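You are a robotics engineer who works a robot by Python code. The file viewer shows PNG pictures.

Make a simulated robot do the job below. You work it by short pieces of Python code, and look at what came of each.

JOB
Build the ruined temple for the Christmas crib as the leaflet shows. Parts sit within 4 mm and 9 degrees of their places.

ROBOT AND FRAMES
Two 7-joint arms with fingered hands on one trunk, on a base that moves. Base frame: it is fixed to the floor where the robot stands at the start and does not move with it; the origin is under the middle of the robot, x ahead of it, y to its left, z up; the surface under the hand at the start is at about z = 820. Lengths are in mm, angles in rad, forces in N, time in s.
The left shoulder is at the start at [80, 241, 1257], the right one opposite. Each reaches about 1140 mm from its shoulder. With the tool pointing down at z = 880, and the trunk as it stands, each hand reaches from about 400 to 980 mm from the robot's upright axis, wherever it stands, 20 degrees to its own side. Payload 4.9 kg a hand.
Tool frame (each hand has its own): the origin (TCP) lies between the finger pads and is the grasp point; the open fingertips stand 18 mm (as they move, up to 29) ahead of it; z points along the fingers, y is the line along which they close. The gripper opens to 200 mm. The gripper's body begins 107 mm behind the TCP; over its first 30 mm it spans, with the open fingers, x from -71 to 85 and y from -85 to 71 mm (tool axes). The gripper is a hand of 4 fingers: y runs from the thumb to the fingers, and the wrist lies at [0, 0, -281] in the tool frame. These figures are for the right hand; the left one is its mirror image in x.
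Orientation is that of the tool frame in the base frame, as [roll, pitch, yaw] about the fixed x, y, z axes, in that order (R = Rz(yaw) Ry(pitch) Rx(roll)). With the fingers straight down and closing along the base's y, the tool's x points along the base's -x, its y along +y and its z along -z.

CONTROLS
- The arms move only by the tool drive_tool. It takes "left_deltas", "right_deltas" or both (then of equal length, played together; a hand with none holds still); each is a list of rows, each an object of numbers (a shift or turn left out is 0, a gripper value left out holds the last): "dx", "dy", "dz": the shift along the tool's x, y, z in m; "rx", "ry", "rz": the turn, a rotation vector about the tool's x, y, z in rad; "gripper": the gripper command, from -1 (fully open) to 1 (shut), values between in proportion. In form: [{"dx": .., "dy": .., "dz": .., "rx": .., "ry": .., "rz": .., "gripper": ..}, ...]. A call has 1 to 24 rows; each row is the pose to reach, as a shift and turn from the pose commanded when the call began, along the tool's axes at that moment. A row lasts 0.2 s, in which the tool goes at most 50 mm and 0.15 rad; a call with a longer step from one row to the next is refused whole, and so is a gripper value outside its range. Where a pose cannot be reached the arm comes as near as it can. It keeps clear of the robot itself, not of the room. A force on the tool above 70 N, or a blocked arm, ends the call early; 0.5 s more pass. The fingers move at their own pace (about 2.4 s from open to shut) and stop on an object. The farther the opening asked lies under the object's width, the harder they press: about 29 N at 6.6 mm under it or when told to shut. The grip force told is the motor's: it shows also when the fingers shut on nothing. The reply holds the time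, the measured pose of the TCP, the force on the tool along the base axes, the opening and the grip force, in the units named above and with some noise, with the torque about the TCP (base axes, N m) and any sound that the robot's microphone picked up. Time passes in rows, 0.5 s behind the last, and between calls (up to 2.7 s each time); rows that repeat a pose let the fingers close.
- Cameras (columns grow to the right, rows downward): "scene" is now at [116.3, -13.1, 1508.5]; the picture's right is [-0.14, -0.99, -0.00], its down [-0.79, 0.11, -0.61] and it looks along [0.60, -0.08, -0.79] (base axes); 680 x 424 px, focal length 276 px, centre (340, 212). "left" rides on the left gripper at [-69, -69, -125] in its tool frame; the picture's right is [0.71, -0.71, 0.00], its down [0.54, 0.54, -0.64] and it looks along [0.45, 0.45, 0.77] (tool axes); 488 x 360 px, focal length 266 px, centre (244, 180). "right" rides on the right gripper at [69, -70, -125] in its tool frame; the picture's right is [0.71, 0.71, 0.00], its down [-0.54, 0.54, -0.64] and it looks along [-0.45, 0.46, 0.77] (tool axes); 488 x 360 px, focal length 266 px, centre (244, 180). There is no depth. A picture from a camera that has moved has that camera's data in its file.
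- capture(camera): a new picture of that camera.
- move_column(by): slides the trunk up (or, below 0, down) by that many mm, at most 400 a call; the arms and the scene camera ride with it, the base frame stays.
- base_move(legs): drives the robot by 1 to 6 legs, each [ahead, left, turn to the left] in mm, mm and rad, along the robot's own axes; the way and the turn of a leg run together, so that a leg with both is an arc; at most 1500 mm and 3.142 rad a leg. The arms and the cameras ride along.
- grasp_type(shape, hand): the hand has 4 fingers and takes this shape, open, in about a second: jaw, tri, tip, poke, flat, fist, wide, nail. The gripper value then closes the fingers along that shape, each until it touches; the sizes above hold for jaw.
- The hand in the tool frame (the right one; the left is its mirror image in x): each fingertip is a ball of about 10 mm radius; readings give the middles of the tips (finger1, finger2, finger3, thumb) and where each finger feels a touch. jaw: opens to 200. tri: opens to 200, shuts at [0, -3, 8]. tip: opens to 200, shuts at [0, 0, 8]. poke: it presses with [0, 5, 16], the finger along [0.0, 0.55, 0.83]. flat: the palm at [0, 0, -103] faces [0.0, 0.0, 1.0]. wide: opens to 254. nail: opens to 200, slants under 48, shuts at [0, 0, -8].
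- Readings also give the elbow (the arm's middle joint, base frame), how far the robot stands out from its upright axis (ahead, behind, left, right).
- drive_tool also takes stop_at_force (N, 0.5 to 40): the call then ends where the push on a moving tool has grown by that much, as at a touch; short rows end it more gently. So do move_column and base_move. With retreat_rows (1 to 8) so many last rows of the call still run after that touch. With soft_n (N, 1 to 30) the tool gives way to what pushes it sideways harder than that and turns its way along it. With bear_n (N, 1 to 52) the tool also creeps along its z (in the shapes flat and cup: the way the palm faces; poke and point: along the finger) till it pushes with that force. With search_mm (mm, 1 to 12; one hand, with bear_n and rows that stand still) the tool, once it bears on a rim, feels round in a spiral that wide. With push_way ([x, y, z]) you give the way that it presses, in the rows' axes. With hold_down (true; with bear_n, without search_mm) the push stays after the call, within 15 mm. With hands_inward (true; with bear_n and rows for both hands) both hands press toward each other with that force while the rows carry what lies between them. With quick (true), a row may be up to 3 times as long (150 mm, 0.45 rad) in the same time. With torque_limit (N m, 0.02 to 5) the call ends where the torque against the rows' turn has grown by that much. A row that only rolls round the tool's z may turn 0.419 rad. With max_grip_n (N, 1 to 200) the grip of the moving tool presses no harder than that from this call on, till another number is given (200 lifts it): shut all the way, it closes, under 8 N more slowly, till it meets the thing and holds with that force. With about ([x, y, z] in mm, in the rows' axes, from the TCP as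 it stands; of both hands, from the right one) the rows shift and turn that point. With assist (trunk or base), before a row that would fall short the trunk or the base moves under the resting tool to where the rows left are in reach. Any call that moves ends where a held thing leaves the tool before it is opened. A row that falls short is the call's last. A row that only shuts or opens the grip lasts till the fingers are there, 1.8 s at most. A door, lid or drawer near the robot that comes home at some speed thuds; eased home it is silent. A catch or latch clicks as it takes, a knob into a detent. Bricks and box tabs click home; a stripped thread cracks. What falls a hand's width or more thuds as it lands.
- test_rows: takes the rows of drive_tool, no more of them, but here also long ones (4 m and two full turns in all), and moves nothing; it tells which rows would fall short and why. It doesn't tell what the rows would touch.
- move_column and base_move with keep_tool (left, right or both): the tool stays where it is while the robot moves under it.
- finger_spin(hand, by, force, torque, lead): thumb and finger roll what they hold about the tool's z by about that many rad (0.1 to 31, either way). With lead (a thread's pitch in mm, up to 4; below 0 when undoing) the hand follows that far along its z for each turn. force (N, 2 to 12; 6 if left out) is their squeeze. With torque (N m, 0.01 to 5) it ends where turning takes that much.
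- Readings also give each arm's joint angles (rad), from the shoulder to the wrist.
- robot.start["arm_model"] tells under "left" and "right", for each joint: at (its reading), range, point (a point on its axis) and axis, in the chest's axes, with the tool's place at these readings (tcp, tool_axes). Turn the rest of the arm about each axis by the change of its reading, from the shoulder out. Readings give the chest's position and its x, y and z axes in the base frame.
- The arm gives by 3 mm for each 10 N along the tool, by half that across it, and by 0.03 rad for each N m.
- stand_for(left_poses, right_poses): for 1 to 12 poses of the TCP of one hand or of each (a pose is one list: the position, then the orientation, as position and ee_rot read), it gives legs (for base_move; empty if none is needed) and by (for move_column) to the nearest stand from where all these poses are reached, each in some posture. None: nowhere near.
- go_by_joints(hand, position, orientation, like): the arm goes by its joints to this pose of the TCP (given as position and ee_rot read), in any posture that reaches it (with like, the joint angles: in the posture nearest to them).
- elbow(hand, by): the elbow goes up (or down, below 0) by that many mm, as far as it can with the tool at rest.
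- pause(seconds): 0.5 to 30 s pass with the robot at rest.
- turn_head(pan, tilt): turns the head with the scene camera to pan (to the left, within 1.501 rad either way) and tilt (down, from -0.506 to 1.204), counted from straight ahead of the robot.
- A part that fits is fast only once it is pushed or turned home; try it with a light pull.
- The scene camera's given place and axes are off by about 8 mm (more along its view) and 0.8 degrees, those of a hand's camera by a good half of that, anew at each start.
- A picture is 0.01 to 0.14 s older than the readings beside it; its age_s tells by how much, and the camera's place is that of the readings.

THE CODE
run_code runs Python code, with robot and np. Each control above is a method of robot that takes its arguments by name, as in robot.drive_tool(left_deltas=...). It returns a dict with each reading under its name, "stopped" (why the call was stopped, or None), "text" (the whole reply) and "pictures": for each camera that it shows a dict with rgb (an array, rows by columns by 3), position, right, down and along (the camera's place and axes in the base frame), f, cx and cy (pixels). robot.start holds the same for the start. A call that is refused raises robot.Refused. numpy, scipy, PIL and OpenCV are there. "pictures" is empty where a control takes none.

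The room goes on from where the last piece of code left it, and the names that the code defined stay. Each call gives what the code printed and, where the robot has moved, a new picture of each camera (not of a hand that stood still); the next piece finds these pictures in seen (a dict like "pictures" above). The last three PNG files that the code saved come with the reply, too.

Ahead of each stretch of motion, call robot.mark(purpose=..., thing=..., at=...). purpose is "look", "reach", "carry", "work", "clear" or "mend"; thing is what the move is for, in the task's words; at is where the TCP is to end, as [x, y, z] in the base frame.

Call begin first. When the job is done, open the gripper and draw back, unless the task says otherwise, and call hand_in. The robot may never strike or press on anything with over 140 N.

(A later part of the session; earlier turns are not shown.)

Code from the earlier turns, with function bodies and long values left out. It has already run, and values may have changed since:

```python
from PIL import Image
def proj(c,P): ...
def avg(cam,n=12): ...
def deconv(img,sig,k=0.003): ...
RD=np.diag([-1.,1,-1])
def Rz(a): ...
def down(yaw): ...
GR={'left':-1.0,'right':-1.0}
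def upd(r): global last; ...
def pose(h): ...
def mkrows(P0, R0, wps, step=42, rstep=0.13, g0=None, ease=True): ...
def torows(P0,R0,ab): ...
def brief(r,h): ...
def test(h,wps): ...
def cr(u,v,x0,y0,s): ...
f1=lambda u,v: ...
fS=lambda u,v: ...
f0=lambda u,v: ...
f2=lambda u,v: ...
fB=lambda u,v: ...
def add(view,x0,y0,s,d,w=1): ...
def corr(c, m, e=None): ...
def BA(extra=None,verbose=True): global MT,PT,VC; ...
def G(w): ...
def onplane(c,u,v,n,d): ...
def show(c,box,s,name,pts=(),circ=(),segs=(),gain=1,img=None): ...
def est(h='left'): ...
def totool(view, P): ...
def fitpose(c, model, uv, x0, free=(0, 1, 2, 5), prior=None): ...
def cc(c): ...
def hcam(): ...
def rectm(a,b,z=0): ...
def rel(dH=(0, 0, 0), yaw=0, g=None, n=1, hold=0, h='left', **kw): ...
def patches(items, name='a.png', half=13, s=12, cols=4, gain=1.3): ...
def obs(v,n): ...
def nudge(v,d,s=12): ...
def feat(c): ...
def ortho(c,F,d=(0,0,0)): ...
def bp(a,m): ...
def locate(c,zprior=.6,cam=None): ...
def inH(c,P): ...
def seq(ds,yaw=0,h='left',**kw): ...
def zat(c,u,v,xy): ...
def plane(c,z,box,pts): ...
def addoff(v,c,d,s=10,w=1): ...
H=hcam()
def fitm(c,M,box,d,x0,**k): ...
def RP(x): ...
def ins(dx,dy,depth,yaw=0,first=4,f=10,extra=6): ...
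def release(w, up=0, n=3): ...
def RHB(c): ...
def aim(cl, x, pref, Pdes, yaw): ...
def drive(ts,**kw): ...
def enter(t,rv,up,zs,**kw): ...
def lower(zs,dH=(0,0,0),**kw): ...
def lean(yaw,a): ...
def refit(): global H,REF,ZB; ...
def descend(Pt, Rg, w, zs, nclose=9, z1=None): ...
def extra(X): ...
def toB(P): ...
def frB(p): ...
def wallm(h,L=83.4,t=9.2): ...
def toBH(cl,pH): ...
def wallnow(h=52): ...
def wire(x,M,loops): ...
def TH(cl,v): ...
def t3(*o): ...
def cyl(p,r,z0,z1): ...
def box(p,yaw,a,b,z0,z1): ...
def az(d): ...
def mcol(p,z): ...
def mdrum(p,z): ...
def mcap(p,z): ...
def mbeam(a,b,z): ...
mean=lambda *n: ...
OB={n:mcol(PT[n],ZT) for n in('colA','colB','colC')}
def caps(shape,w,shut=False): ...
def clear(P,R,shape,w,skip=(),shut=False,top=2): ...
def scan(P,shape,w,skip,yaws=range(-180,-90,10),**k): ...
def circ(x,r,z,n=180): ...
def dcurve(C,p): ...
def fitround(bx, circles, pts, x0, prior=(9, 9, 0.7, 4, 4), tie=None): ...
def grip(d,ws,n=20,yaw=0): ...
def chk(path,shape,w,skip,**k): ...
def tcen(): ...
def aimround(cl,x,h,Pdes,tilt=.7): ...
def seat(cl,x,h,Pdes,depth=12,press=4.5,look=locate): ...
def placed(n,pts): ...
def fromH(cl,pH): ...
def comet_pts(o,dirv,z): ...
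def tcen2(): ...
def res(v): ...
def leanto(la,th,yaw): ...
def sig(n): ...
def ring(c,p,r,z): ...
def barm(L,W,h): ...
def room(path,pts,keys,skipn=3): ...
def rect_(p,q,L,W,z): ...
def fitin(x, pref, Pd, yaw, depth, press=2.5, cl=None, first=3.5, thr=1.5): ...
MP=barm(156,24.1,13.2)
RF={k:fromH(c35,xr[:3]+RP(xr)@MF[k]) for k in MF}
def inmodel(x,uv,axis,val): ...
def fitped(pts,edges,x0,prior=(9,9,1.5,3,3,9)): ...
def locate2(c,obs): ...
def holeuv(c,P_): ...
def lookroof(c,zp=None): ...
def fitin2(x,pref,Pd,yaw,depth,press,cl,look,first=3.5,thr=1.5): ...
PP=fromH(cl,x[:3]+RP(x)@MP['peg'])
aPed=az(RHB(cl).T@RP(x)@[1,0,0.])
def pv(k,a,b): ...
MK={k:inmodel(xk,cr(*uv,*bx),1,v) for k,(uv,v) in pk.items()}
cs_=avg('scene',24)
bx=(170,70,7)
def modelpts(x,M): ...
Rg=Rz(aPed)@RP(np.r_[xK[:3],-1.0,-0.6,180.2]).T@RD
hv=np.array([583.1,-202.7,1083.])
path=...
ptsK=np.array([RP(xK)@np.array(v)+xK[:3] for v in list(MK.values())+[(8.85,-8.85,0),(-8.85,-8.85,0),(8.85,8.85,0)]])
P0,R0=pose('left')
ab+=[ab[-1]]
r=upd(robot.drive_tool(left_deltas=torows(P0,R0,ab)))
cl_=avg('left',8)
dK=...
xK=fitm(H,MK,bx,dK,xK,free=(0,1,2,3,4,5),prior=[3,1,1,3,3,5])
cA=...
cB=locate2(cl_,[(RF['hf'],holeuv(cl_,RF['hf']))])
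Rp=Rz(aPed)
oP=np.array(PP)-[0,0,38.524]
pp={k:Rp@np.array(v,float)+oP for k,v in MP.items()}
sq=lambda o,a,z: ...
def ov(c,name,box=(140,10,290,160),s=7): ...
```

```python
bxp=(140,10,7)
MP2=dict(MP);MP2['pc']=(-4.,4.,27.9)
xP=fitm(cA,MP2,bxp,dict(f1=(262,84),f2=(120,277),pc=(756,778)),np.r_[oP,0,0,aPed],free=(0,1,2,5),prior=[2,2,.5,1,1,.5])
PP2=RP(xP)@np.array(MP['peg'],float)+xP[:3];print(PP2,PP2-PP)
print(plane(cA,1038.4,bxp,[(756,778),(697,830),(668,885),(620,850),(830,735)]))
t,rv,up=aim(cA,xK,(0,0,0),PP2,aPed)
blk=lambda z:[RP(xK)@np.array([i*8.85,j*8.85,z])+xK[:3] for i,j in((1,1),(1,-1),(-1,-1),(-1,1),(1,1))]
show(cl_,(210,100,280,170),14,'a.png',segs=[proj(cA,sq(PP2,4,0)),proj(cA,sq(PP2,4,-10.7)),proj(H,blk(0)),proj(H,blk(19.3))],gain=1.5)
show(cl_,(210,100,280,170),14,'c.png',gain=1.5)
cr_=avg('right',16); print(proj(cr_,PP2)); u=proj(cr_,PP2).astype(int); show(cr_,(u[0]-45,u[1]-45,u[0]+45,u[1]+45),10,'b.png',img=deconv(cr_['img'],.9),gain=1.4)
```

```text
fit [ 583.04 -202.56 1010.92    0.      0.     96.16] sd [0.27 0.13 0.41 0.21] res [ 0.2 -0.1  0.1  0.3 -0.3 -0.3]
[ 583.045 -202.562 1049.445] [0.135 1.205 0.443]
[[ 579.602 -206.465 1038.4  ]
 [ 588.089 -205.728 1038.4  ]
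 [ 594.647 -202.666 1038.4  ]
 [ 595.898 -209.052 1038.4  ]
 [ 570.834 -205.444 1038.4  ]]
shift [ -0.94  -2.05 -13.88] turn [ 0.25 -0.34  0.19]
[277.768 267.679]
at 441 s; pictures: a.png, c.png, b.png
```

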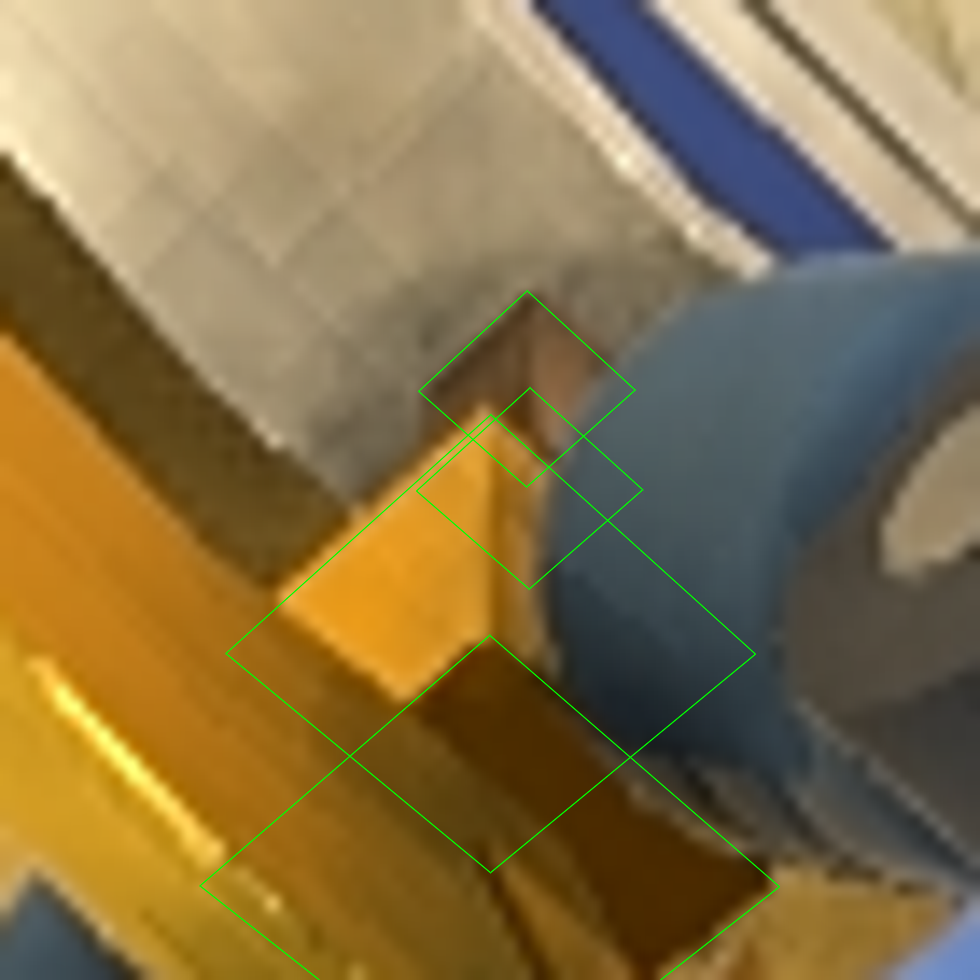

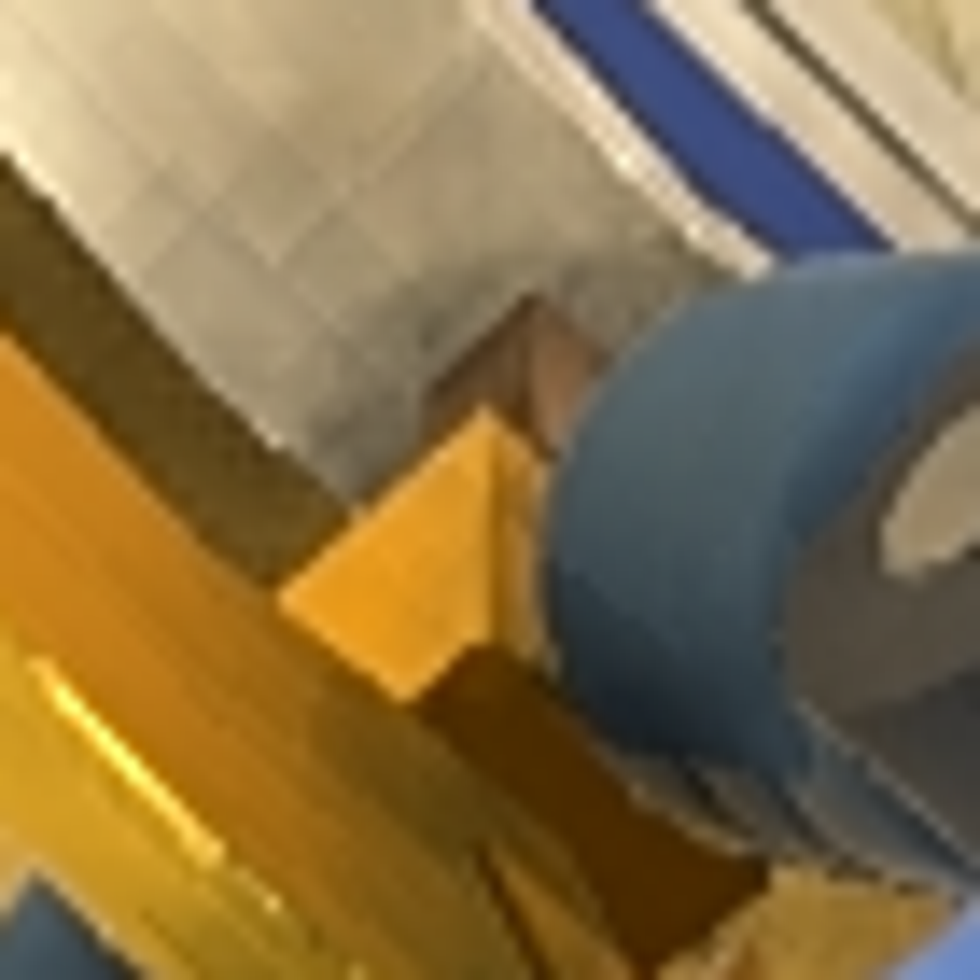

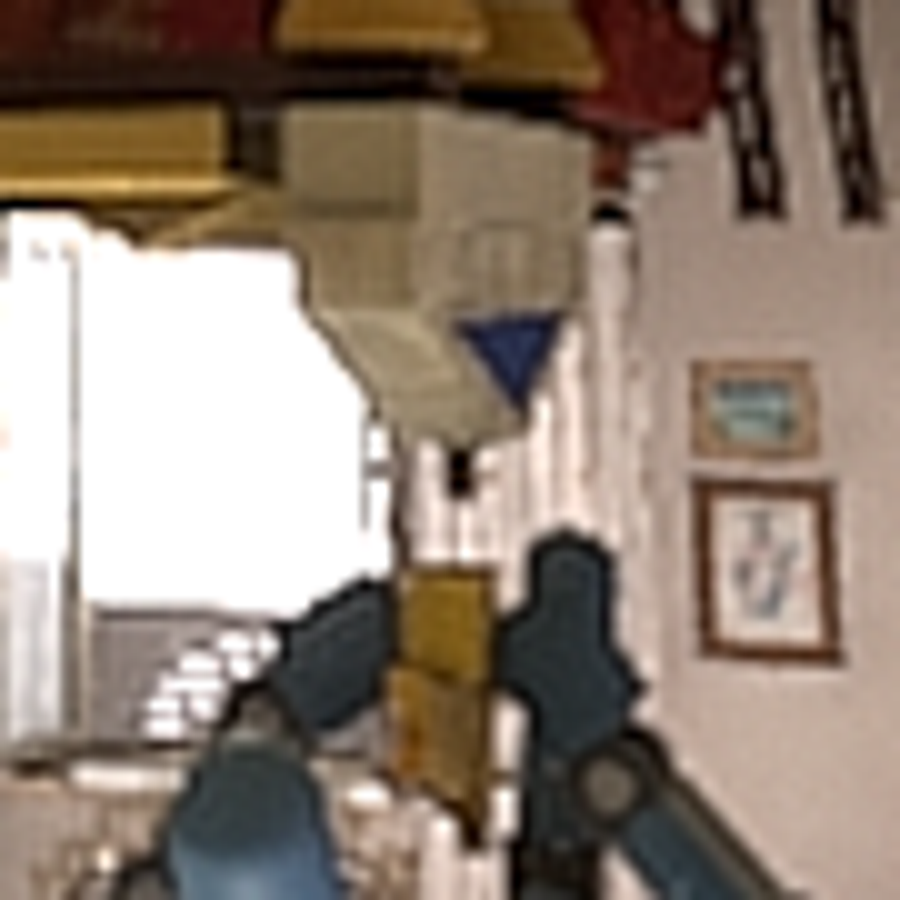

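```python
t,rv,up=aim(cA,xK,(0,0,0),PP2,aPed);z0=-t@up
r=drive([(t+up*(z0+3)/2,rv*.7),(t+up*3,rv),(t+up*3,rv)])
cl_=avg('left',8);cA=locate(cl_,1)
t,rv,up=aim(cA,xK,(0,0,0),PP2,aPed)
ov(cA,'c.png')
show(cl_,(210,100,280,170),14,'a.png',segs=[proj(cA,sq(PP2,4,0)),proj(cA,sq(PP2,4,-10.7)),proj(H,blk(0)),proj(H,blk(19.3))],gain=1.5)
cr_=avg('right',16); show(cr_,(u[0]-25,u[1]-25,u[0]+25,u[1]+25),18,'b.png',img=deconv(cr_['img'],.9),gain=1.2)
print(cr_['position'],cr_['right'],cr_['down'])
```

```text
shift [ -0.94  -2.05 -13.88] turn [ 0.25 -0.34  0.19]
t 441.6 stop None left [582.3, -201.8, 1071.1] [ -0.89  -0.97 -83.46] F [0.7, 0.7, -0.3] T [0.02, 0.01, 0.0] w 25.1 g 14.9 {'left_touch': [None, [-0.4, 6.6, 4.1], None, [0.1, -8.4, 4.3]]}
locate [ 1.19 -1.71 -0.74] n 21889 ncc 0.44
shift [-0.83 -0.47 -1.1 ] turn [ 0.01 -0.14 -0.13]
[ 509.9 -761.7 1006.1] [-0.969  0.248  0.001] [0.06  0.231 0.971]
at 442 s; pictures: scene, left, c.png, a.png, b.png
```

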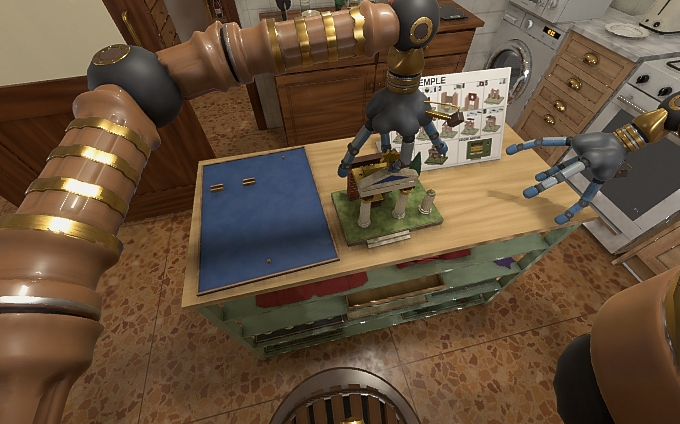

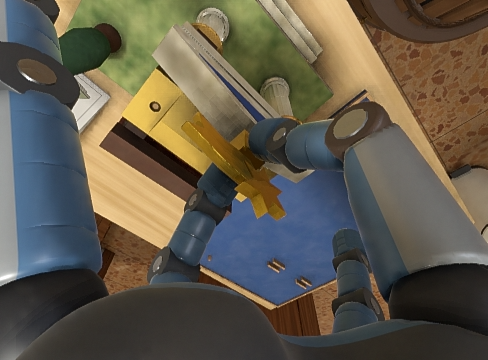

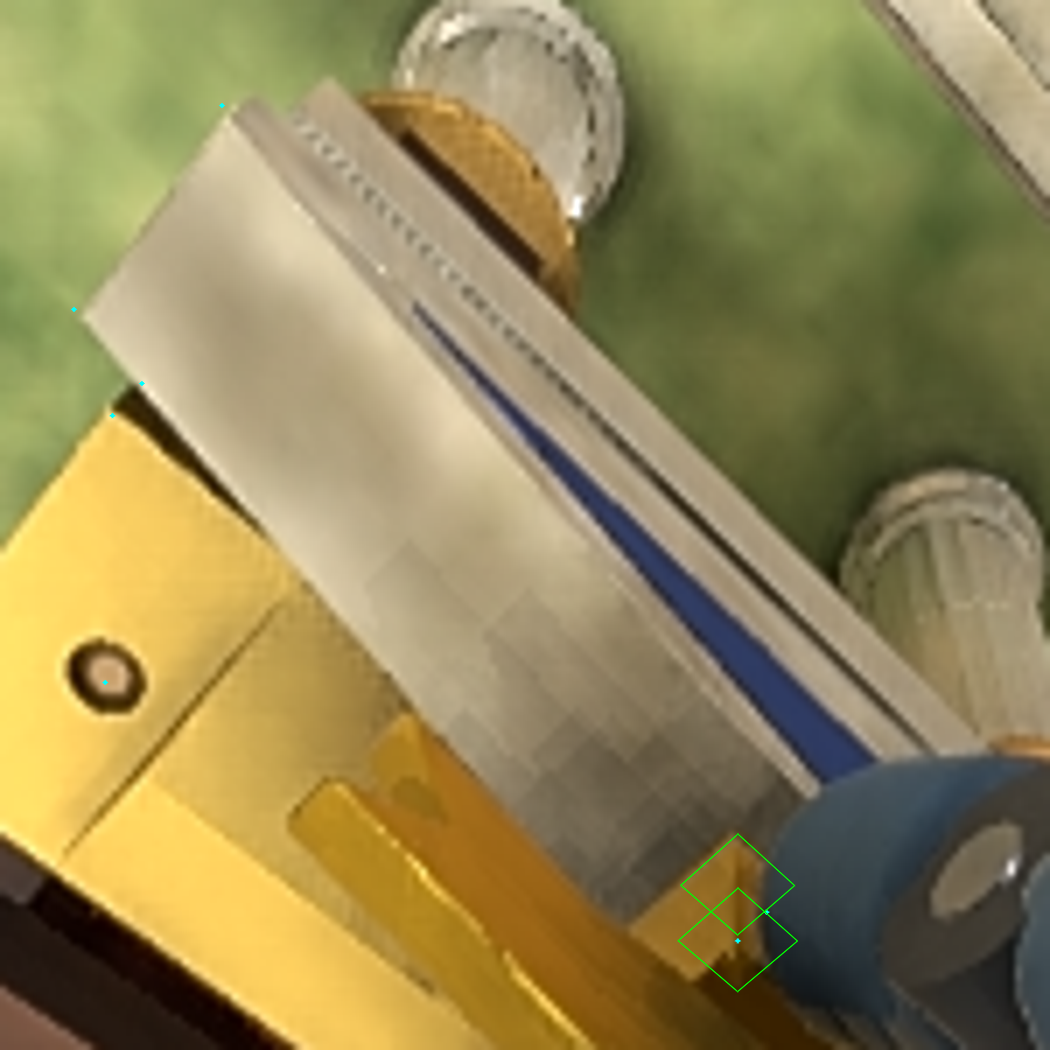

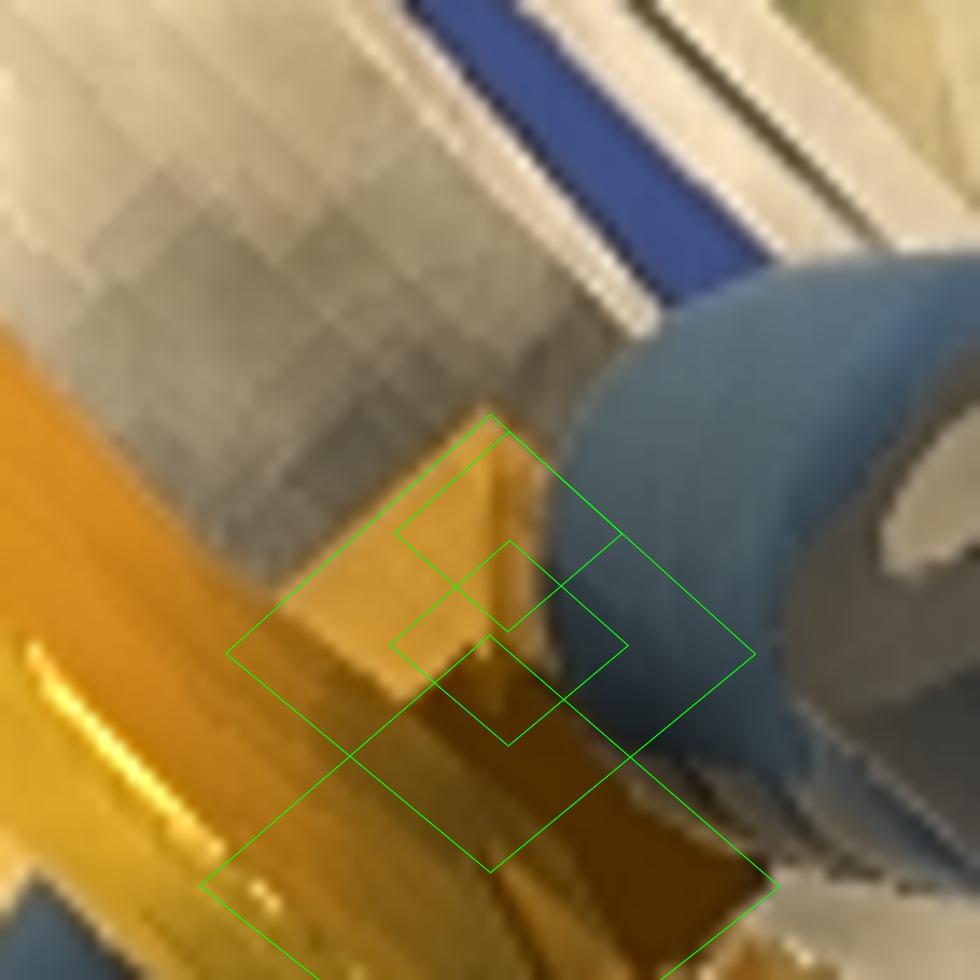

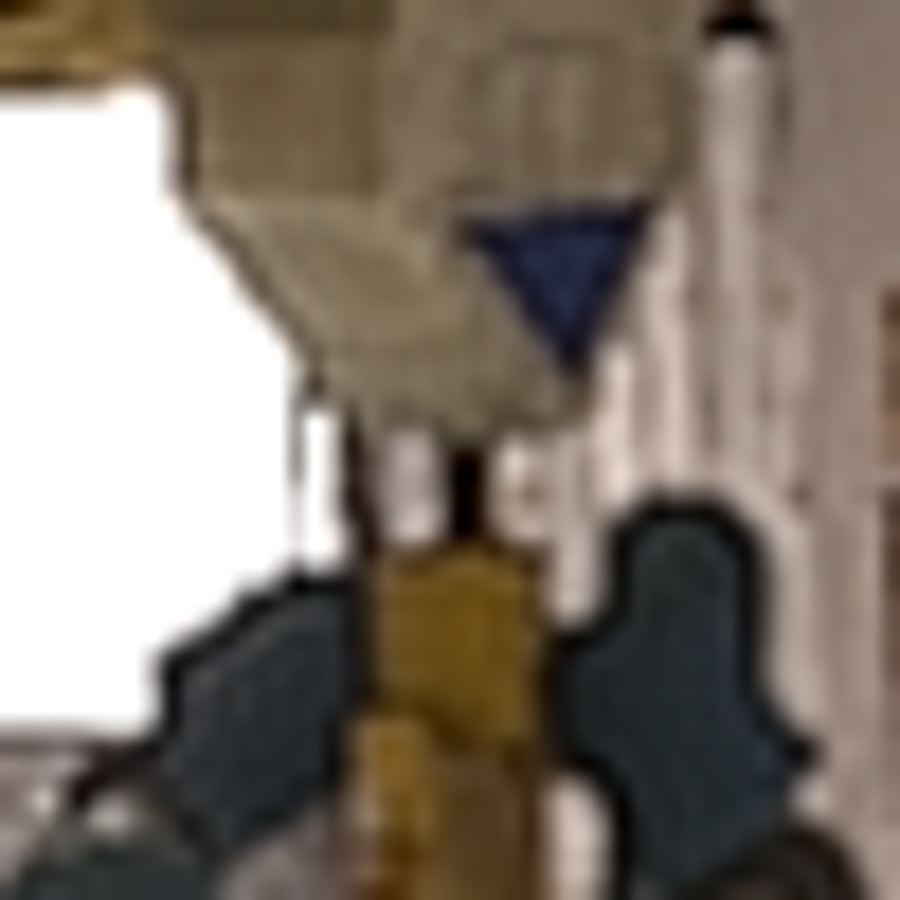

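```python
r=drive([(t+up*z,(0,0,0)) for z in(1.3,.5,-1.5,-4,-4,-4)])
if r['left_mean force'][2]>1.5: print('BLOCKED')
else:
    cl_=avg('left',3);cA=locate(cl_,1);t,_,up=aim(cA,xK,(0,0,0),PP2,aPed);dz=t@up-11-1.5;print(dz)
    r=lower([dz*.35,dz*.7,dz*.9,dz,dz,dz]);print(est()[0])
cl_=avg('left',8);cA=locate(cl_,1);t,rv,up=aim(cA,xK,(0,0,0),PP2,aPed)
show(cl_,(170,70,310,230),7,'a.png',pts=modelpts(xK,MK),gain=1.3)
cr_=avg('right',16); show(cr_,(u[0]-25,u[1]-25,u[0]+25,u[1]+25),18,'b.png',img=deconv(cr_['img'],.9),gain=1.2)
```

```text
t 442.8 stop None left [579.8, -202.0, 1065.8] [ -0.78  -0.97 -83.46] F [0.1, -0.1, 0.0] T [-0.01, -0.01, 0.01] w 25.1 g 14.9 {'left_mean force': [0.81, 0.42, 0.1], 'left_touch': [None, [-0.4, 7.5, 3.6], None, [0.0, -8.6, 4.4]], 'right_mean force': [0.08, 0.3, 0.5]}
locate [ 0.2  -0.67 -0.46] n 22450 ncc 0.46
shift [0.21 2.27 4.18] turn [-0.01 -0.01 -0.19]
-8.35220253306995
t 444.1 stop None left [579.8, -203.2, 1060.1] [ -0.78  -0.97 -83.46] F [0.6, -0.2, 3.6] T [0.0, -0.03, -0.04] w 25.1 g 15.0 {'left_mean force': [1.08, -0.15, 3.64], 'left_touch': [None, [0.4, 7.2, 4.3], None, [0.3, -8.7, 4.3]], 'right_mean force': [0.06, 0.07, 0.1]}
[ 579.919 -202.659 1060.409]
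locate [ 0.45 -0.73 -0.58] n 22900 ncc 0.45
shift [-0.92  1.83 10.09] turn [-0.06 -0.06 -0.15]
at 444 s; pictures: scene, left, a.png, b.png
```

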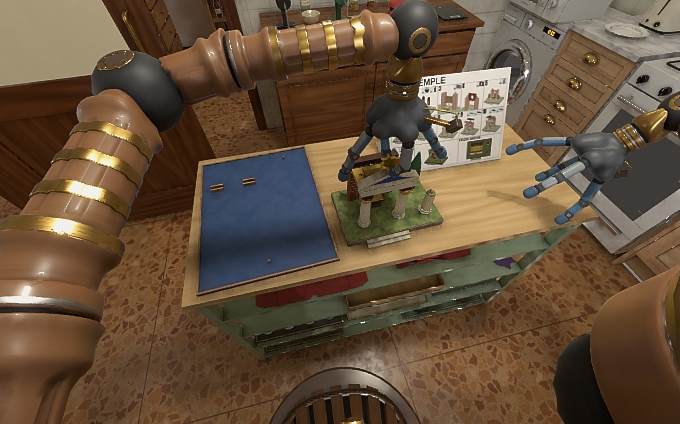

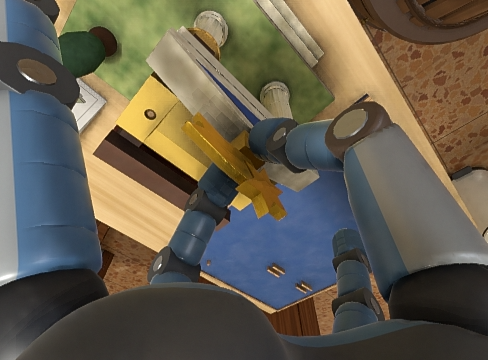

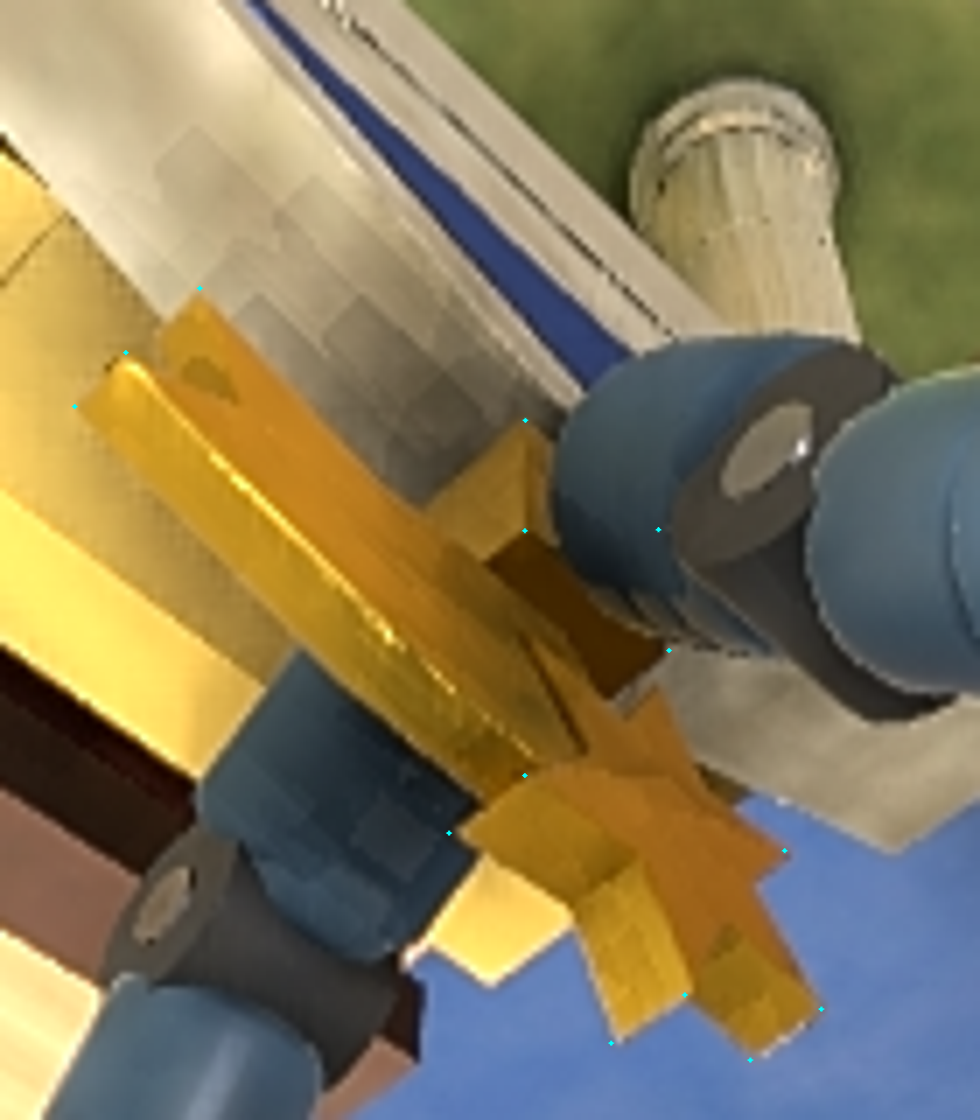

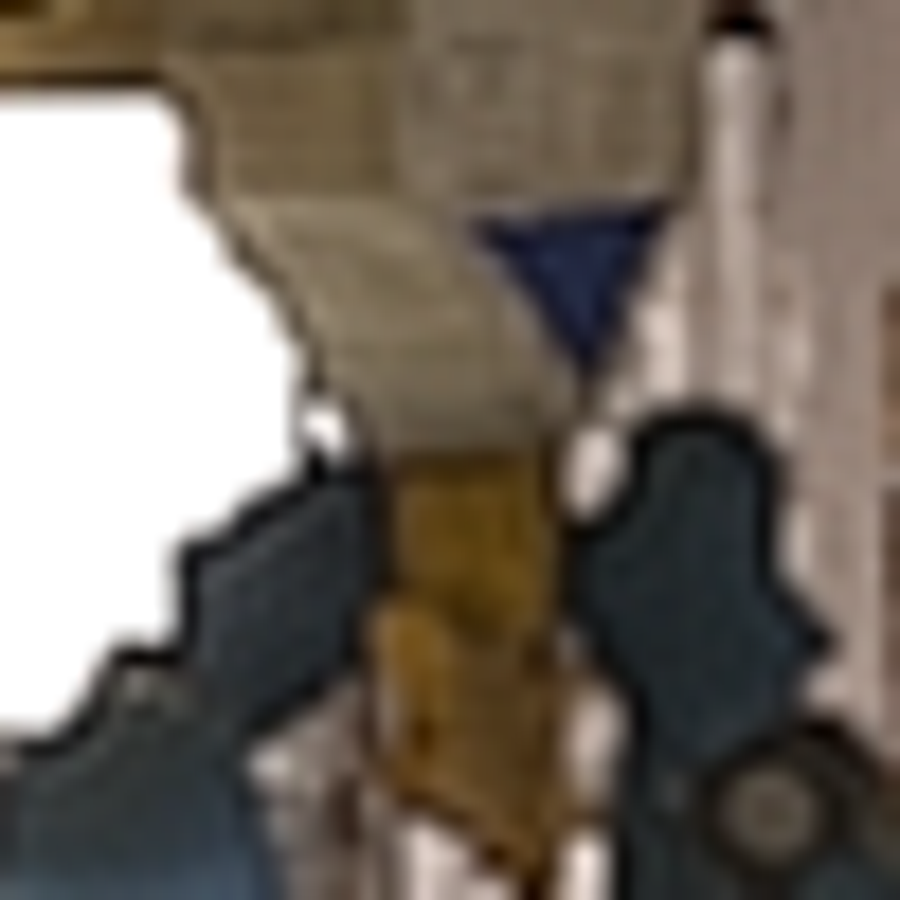

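```python
robot.mark(purpose='clear',thing='comet',at=[540,120,1140])
g=G(40)
r=seq([(-.4,1.5,0),(-.4,1.5,0.3),(-.4,1.5,1,g),(-.4,1.5,2,g),(-.4,1.5,3,g),(-.4,1.5,4,g)])
if all(v is None for v in r['left_touch']) and r['left_width']>33:
    P0,R0=pose('left')
    ab=[(P0+[0,0,z],R0,g) for z in(8,24,46,66)]
    ab+=mkrows(P0+[0,0,66],R0,[(np.array([572,-160,1150.]),R0,G(50)),(np.array([540,120,1140.]),down(-70),-1)],step=45,g0=g,ease=False)
    ab+=[ab[-1]]*3
    r=upd(robot.drive_tool(left_deltas=torows(P0,R0,ab)));GR['left']=-1;brief(r,'left');print(r['text'])
cr_=avg('right',16); show(cr_,(150,130,350,310),5,'b.png',img=deconv(cr_['img'],.9),gain=1.3)
cs_=avg('scene',24); show(cs_,(320,120,460,260),8,'a.png',img=deconv(cs_['img'],.5))
```

```text
t 446.6 stop None left [583.0, -200.7, 1061.2] [ -0.78  -0.97 -83.46] F [0.8, 0.0, 1.2] T [0.01, 0.01, -0.03] w 41.2 g 0.1 {}
Traceback (most recent call last):
  File "code232", line 4, in <module>
    if all(v is None for v in r['left_touch']) and r['left_width']>33:
                              ~^^^^^^^^^^^^^^
KeyError: 'left_touch'
at 447 s; pictures: scene, left
```

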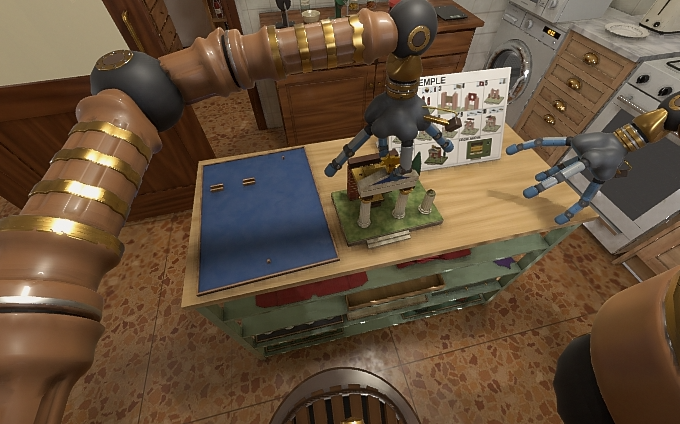

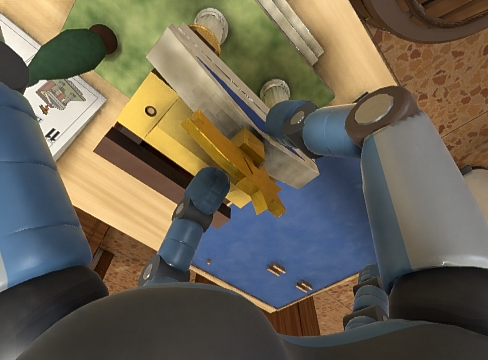

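```python
cl_=avg('left',12);cA=locate(cl_,1);clK=cl_;cK=cA
show(cl_,(170,70,310,230),7,'c.png',gain=1.3)
show(cl_,(0,40,130,180),8,'d.png')
P0,R0=pose('left')
ab=[(P0+[0,0,z],R0,g) for z in(8,24,46,66)]
ab+=mkrows(P0+[0,0,66],R0,[(np.array([572,-160,1150.]),R0,G(50)),(np.array([540,120,1140.]),down(-70),-1)],step=45,g0=g,ease=False)
ab+=[ab[-1]]*4
r=upd(robot.drive_tool(left_deltas=torows(P0,R0,ab)));GR['left']=-1;brief(r,'left')
cr_=avg('right',16); show(cr_,(150,130,350,310),5,'b.png',img=deconv(cr_['img'],.9),gain=1.3)
cs_=avg('scene',24); show(cs_,(320,120,460,260),8,'a.png',img=deconv(cs_['img'],.5))
show(clK,(170,70,310,230),7,'c.png',gain=1.3)
```

```text
locate [-0.38 -0.74 -1.33] n 20482 ncc 0.48
t 450.2 stop None left [539.7, 121.8, 1139.9] [ -0.26   0.   -69.93] F [-0.9, 0.1, 0.2] T [-0.01, 0.0, 0.01] w 193.3 g 0.1 {'left_mean force': [-0.16, 0.14, 0.09], 'right_mean force': [-0.06, -0.14, 0.03]}
at 450 s; pictures: scene, left, b.png, a.png, c.png
```

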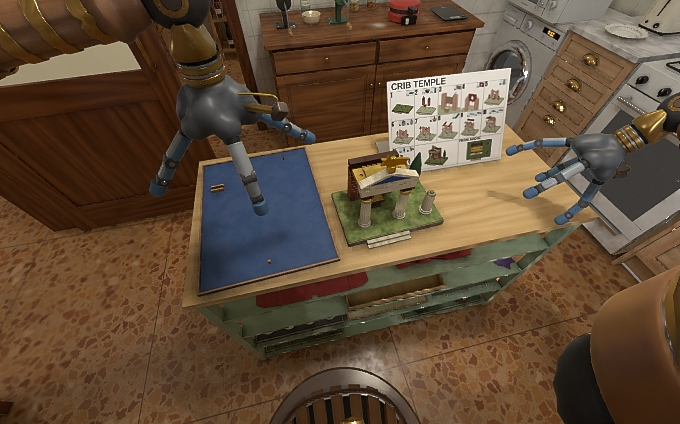

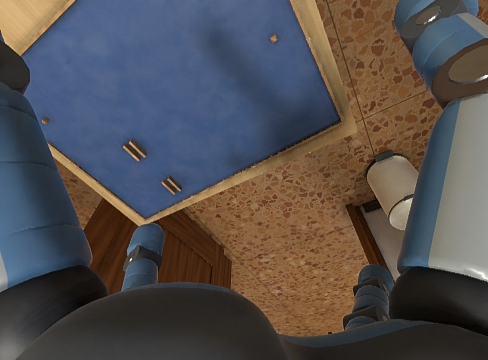

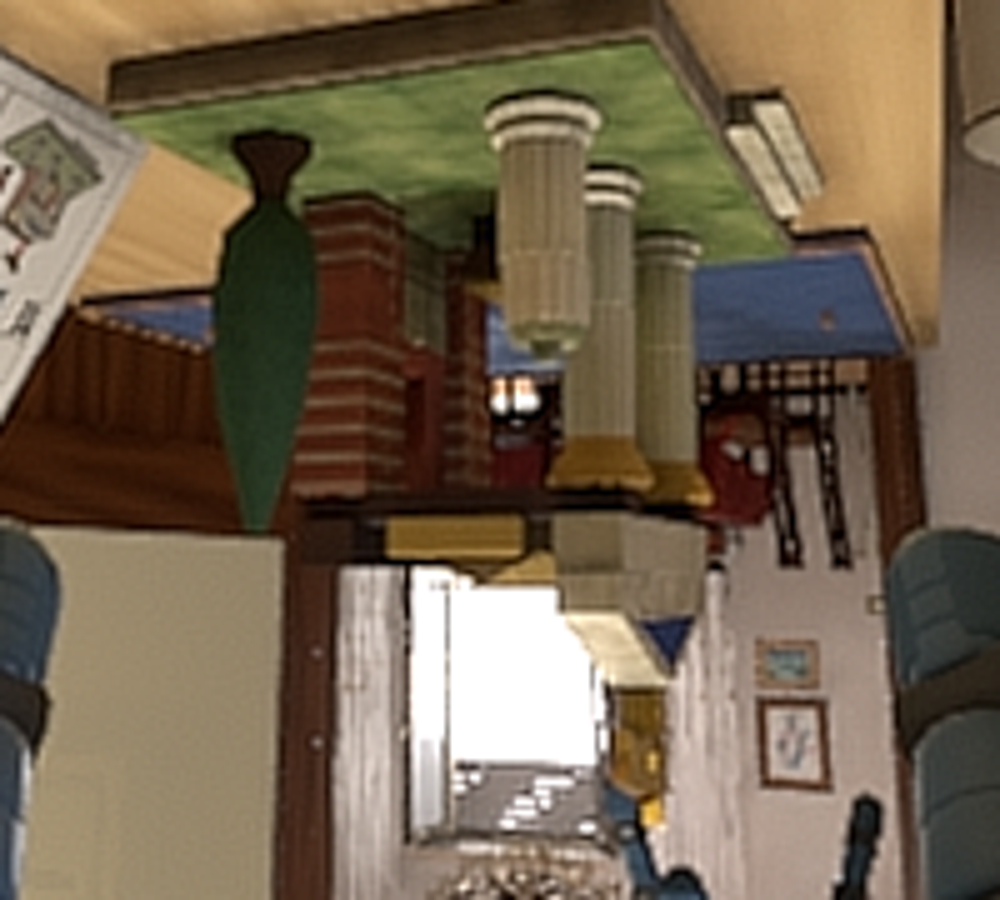

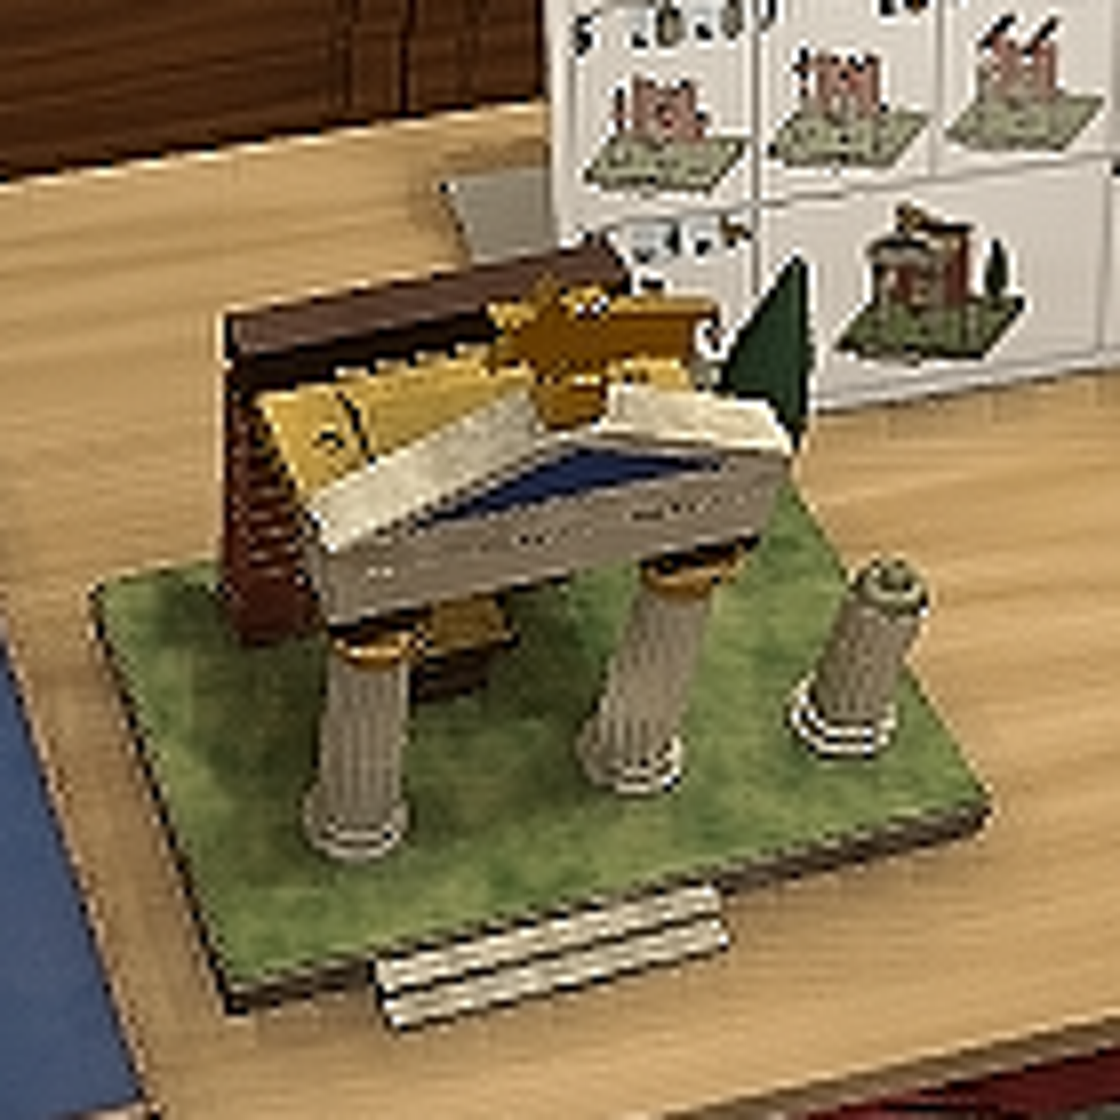

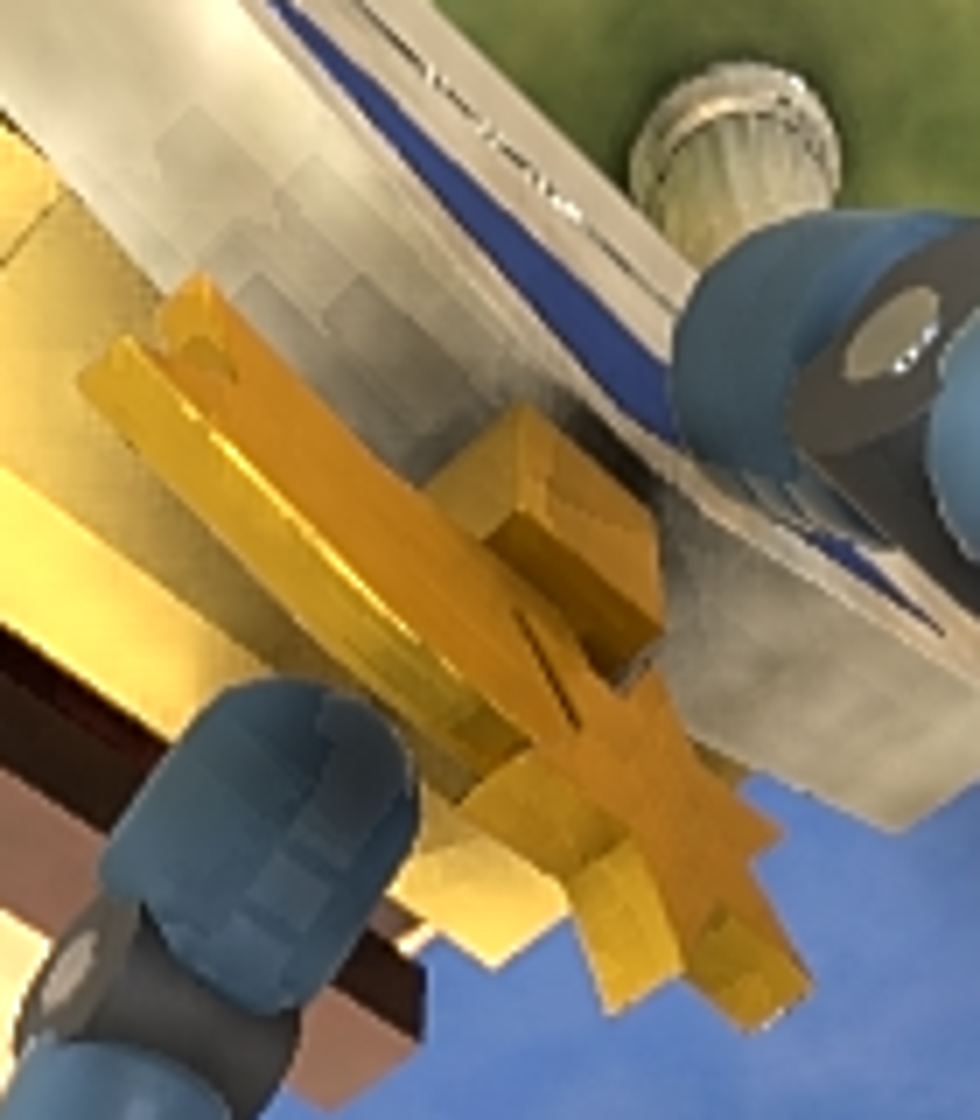

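```python
dK2=dict(tF=(128,334),tB=(79,381),uF=(199,271),rF=(528,748),rB=(455,805),sF=(683,968),sB=(610,1014),lF=(817,985),lB=(750,1032),wF=(784,832),bR=(524,400),bTR=(521,510),bTL=(664,630))
xW=fitm(cK,MK,bx,dK2,np.r_[PP2[:2],1038.5,0,0,aPed],free=(0,1,2,3,4,5),prior=[3,3,2,3,3,5])
print('comet foot vs pediment seat',(xW[:3]-[PP2[0],PP2[1],1038.6]).round(1),'angles',xW[3:].round(1),aPed)
ov2=lambda c,im,name,box=(125,10,335,220),s=5: show(im,box,s,name,pts=[proj(c,v) for v in [RP(xP)@np.array(v,float)+xP[:3] for v in MP.values()]+list(RF.values())],gain=1.1)
ov2(cK,clK,'c.png')
print({k:(np.round(v.mean(0),1),np.round(v[:,2].max(),1)) for k,v in OB.items() if k.endswith('*') or k in('pierL','pierR')})
cr_=avg('right',24); im=np.clip(deconv(cr_['img'],.8)*1.35,0,255).astype(np.uint8)[125:310,150:350][::-1,::-1]
Image.fromarray(im).resize((1100,1017),Image.BICUBIC).save('b.png')
cs_=avg('scene',12); show(cs_,(170,50,620,330),3,'a.png')
```

```text
fit [ 583.01 -203.11 1038.74   -0.35   -0.01   96.5 ] sd [0.18 0.19 0.23 0.27 0.26 0.19] res [ 0.1 -0.5 -0.1  0.5  0.3 -0.2 -0.4  0.2 -0.7  0.3  0.2 -0.3  0.2  0.1  0.3 -0.3 -0.2  0.3 -0.4 -0.5 -0.2  0.4  0.4 -0.   0.3 -0.1]
comet foot vs pediment seat [-0.  -0.5  0.1] angles [-0.3 -0.  96.5] 96.32932131785502
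{'pierL': (array([ 682.6, -137.9,  910.1]), np.float64(989.8)), 'pierR': (array([ 694.9, -244. ,  910.1]), np.float64(989.8)), 'colC*': (array([ 593. , -340.8,  868. ]), np.float64(906.8)), 'colB*': (array([ 588.6, -257.8,  868. ]), np.float64(906.8)), 'colA*': (array([ 576.2, -148.5,  868. ]), np.float64(906.8)), 'drumA*': (array([ 588.6, -257.8,  930.3]), np.float64(958.1)), 'drumB*': (array([ 576.2, -148.4,  930.3]), np.float64(958.1)), 'stub*': (array([ 592.9, -340.7,  914.8]), np.float64(930.1)), 'capB*': (array([ 588.5, -257.7,  964.8]), np.float64(988.6)), 'capA*': (array([ 576.2, -148.4,  964.8]), np.float64(988.6)), 'beamB*': (array([ 641.8, -251.6,  972.5]), np.float64(986.8)), 'beamA*': (array([ 629.4, -142.2,  973.5]), np.float64(987.8)), 'rear*': (array([ 688.9, -190.8,  987.4]), np.float64(993.3)), 'arch*': (array([ 582.8, -203.2,  990.2]), np.float64(1007.8)), 'roof*': (array([ 634.8, -196.2,  988.3]), np.float64(1000.3)), 'ped*': (array([ 582.9, -203.8, 1012.6]), np.float64(1048.5)), 'cyp*': (array([ 697.7, -328.7,  906.2]), np.float64(985.3))}
at 450 s; pictures: c.png, b.png, a.png
```

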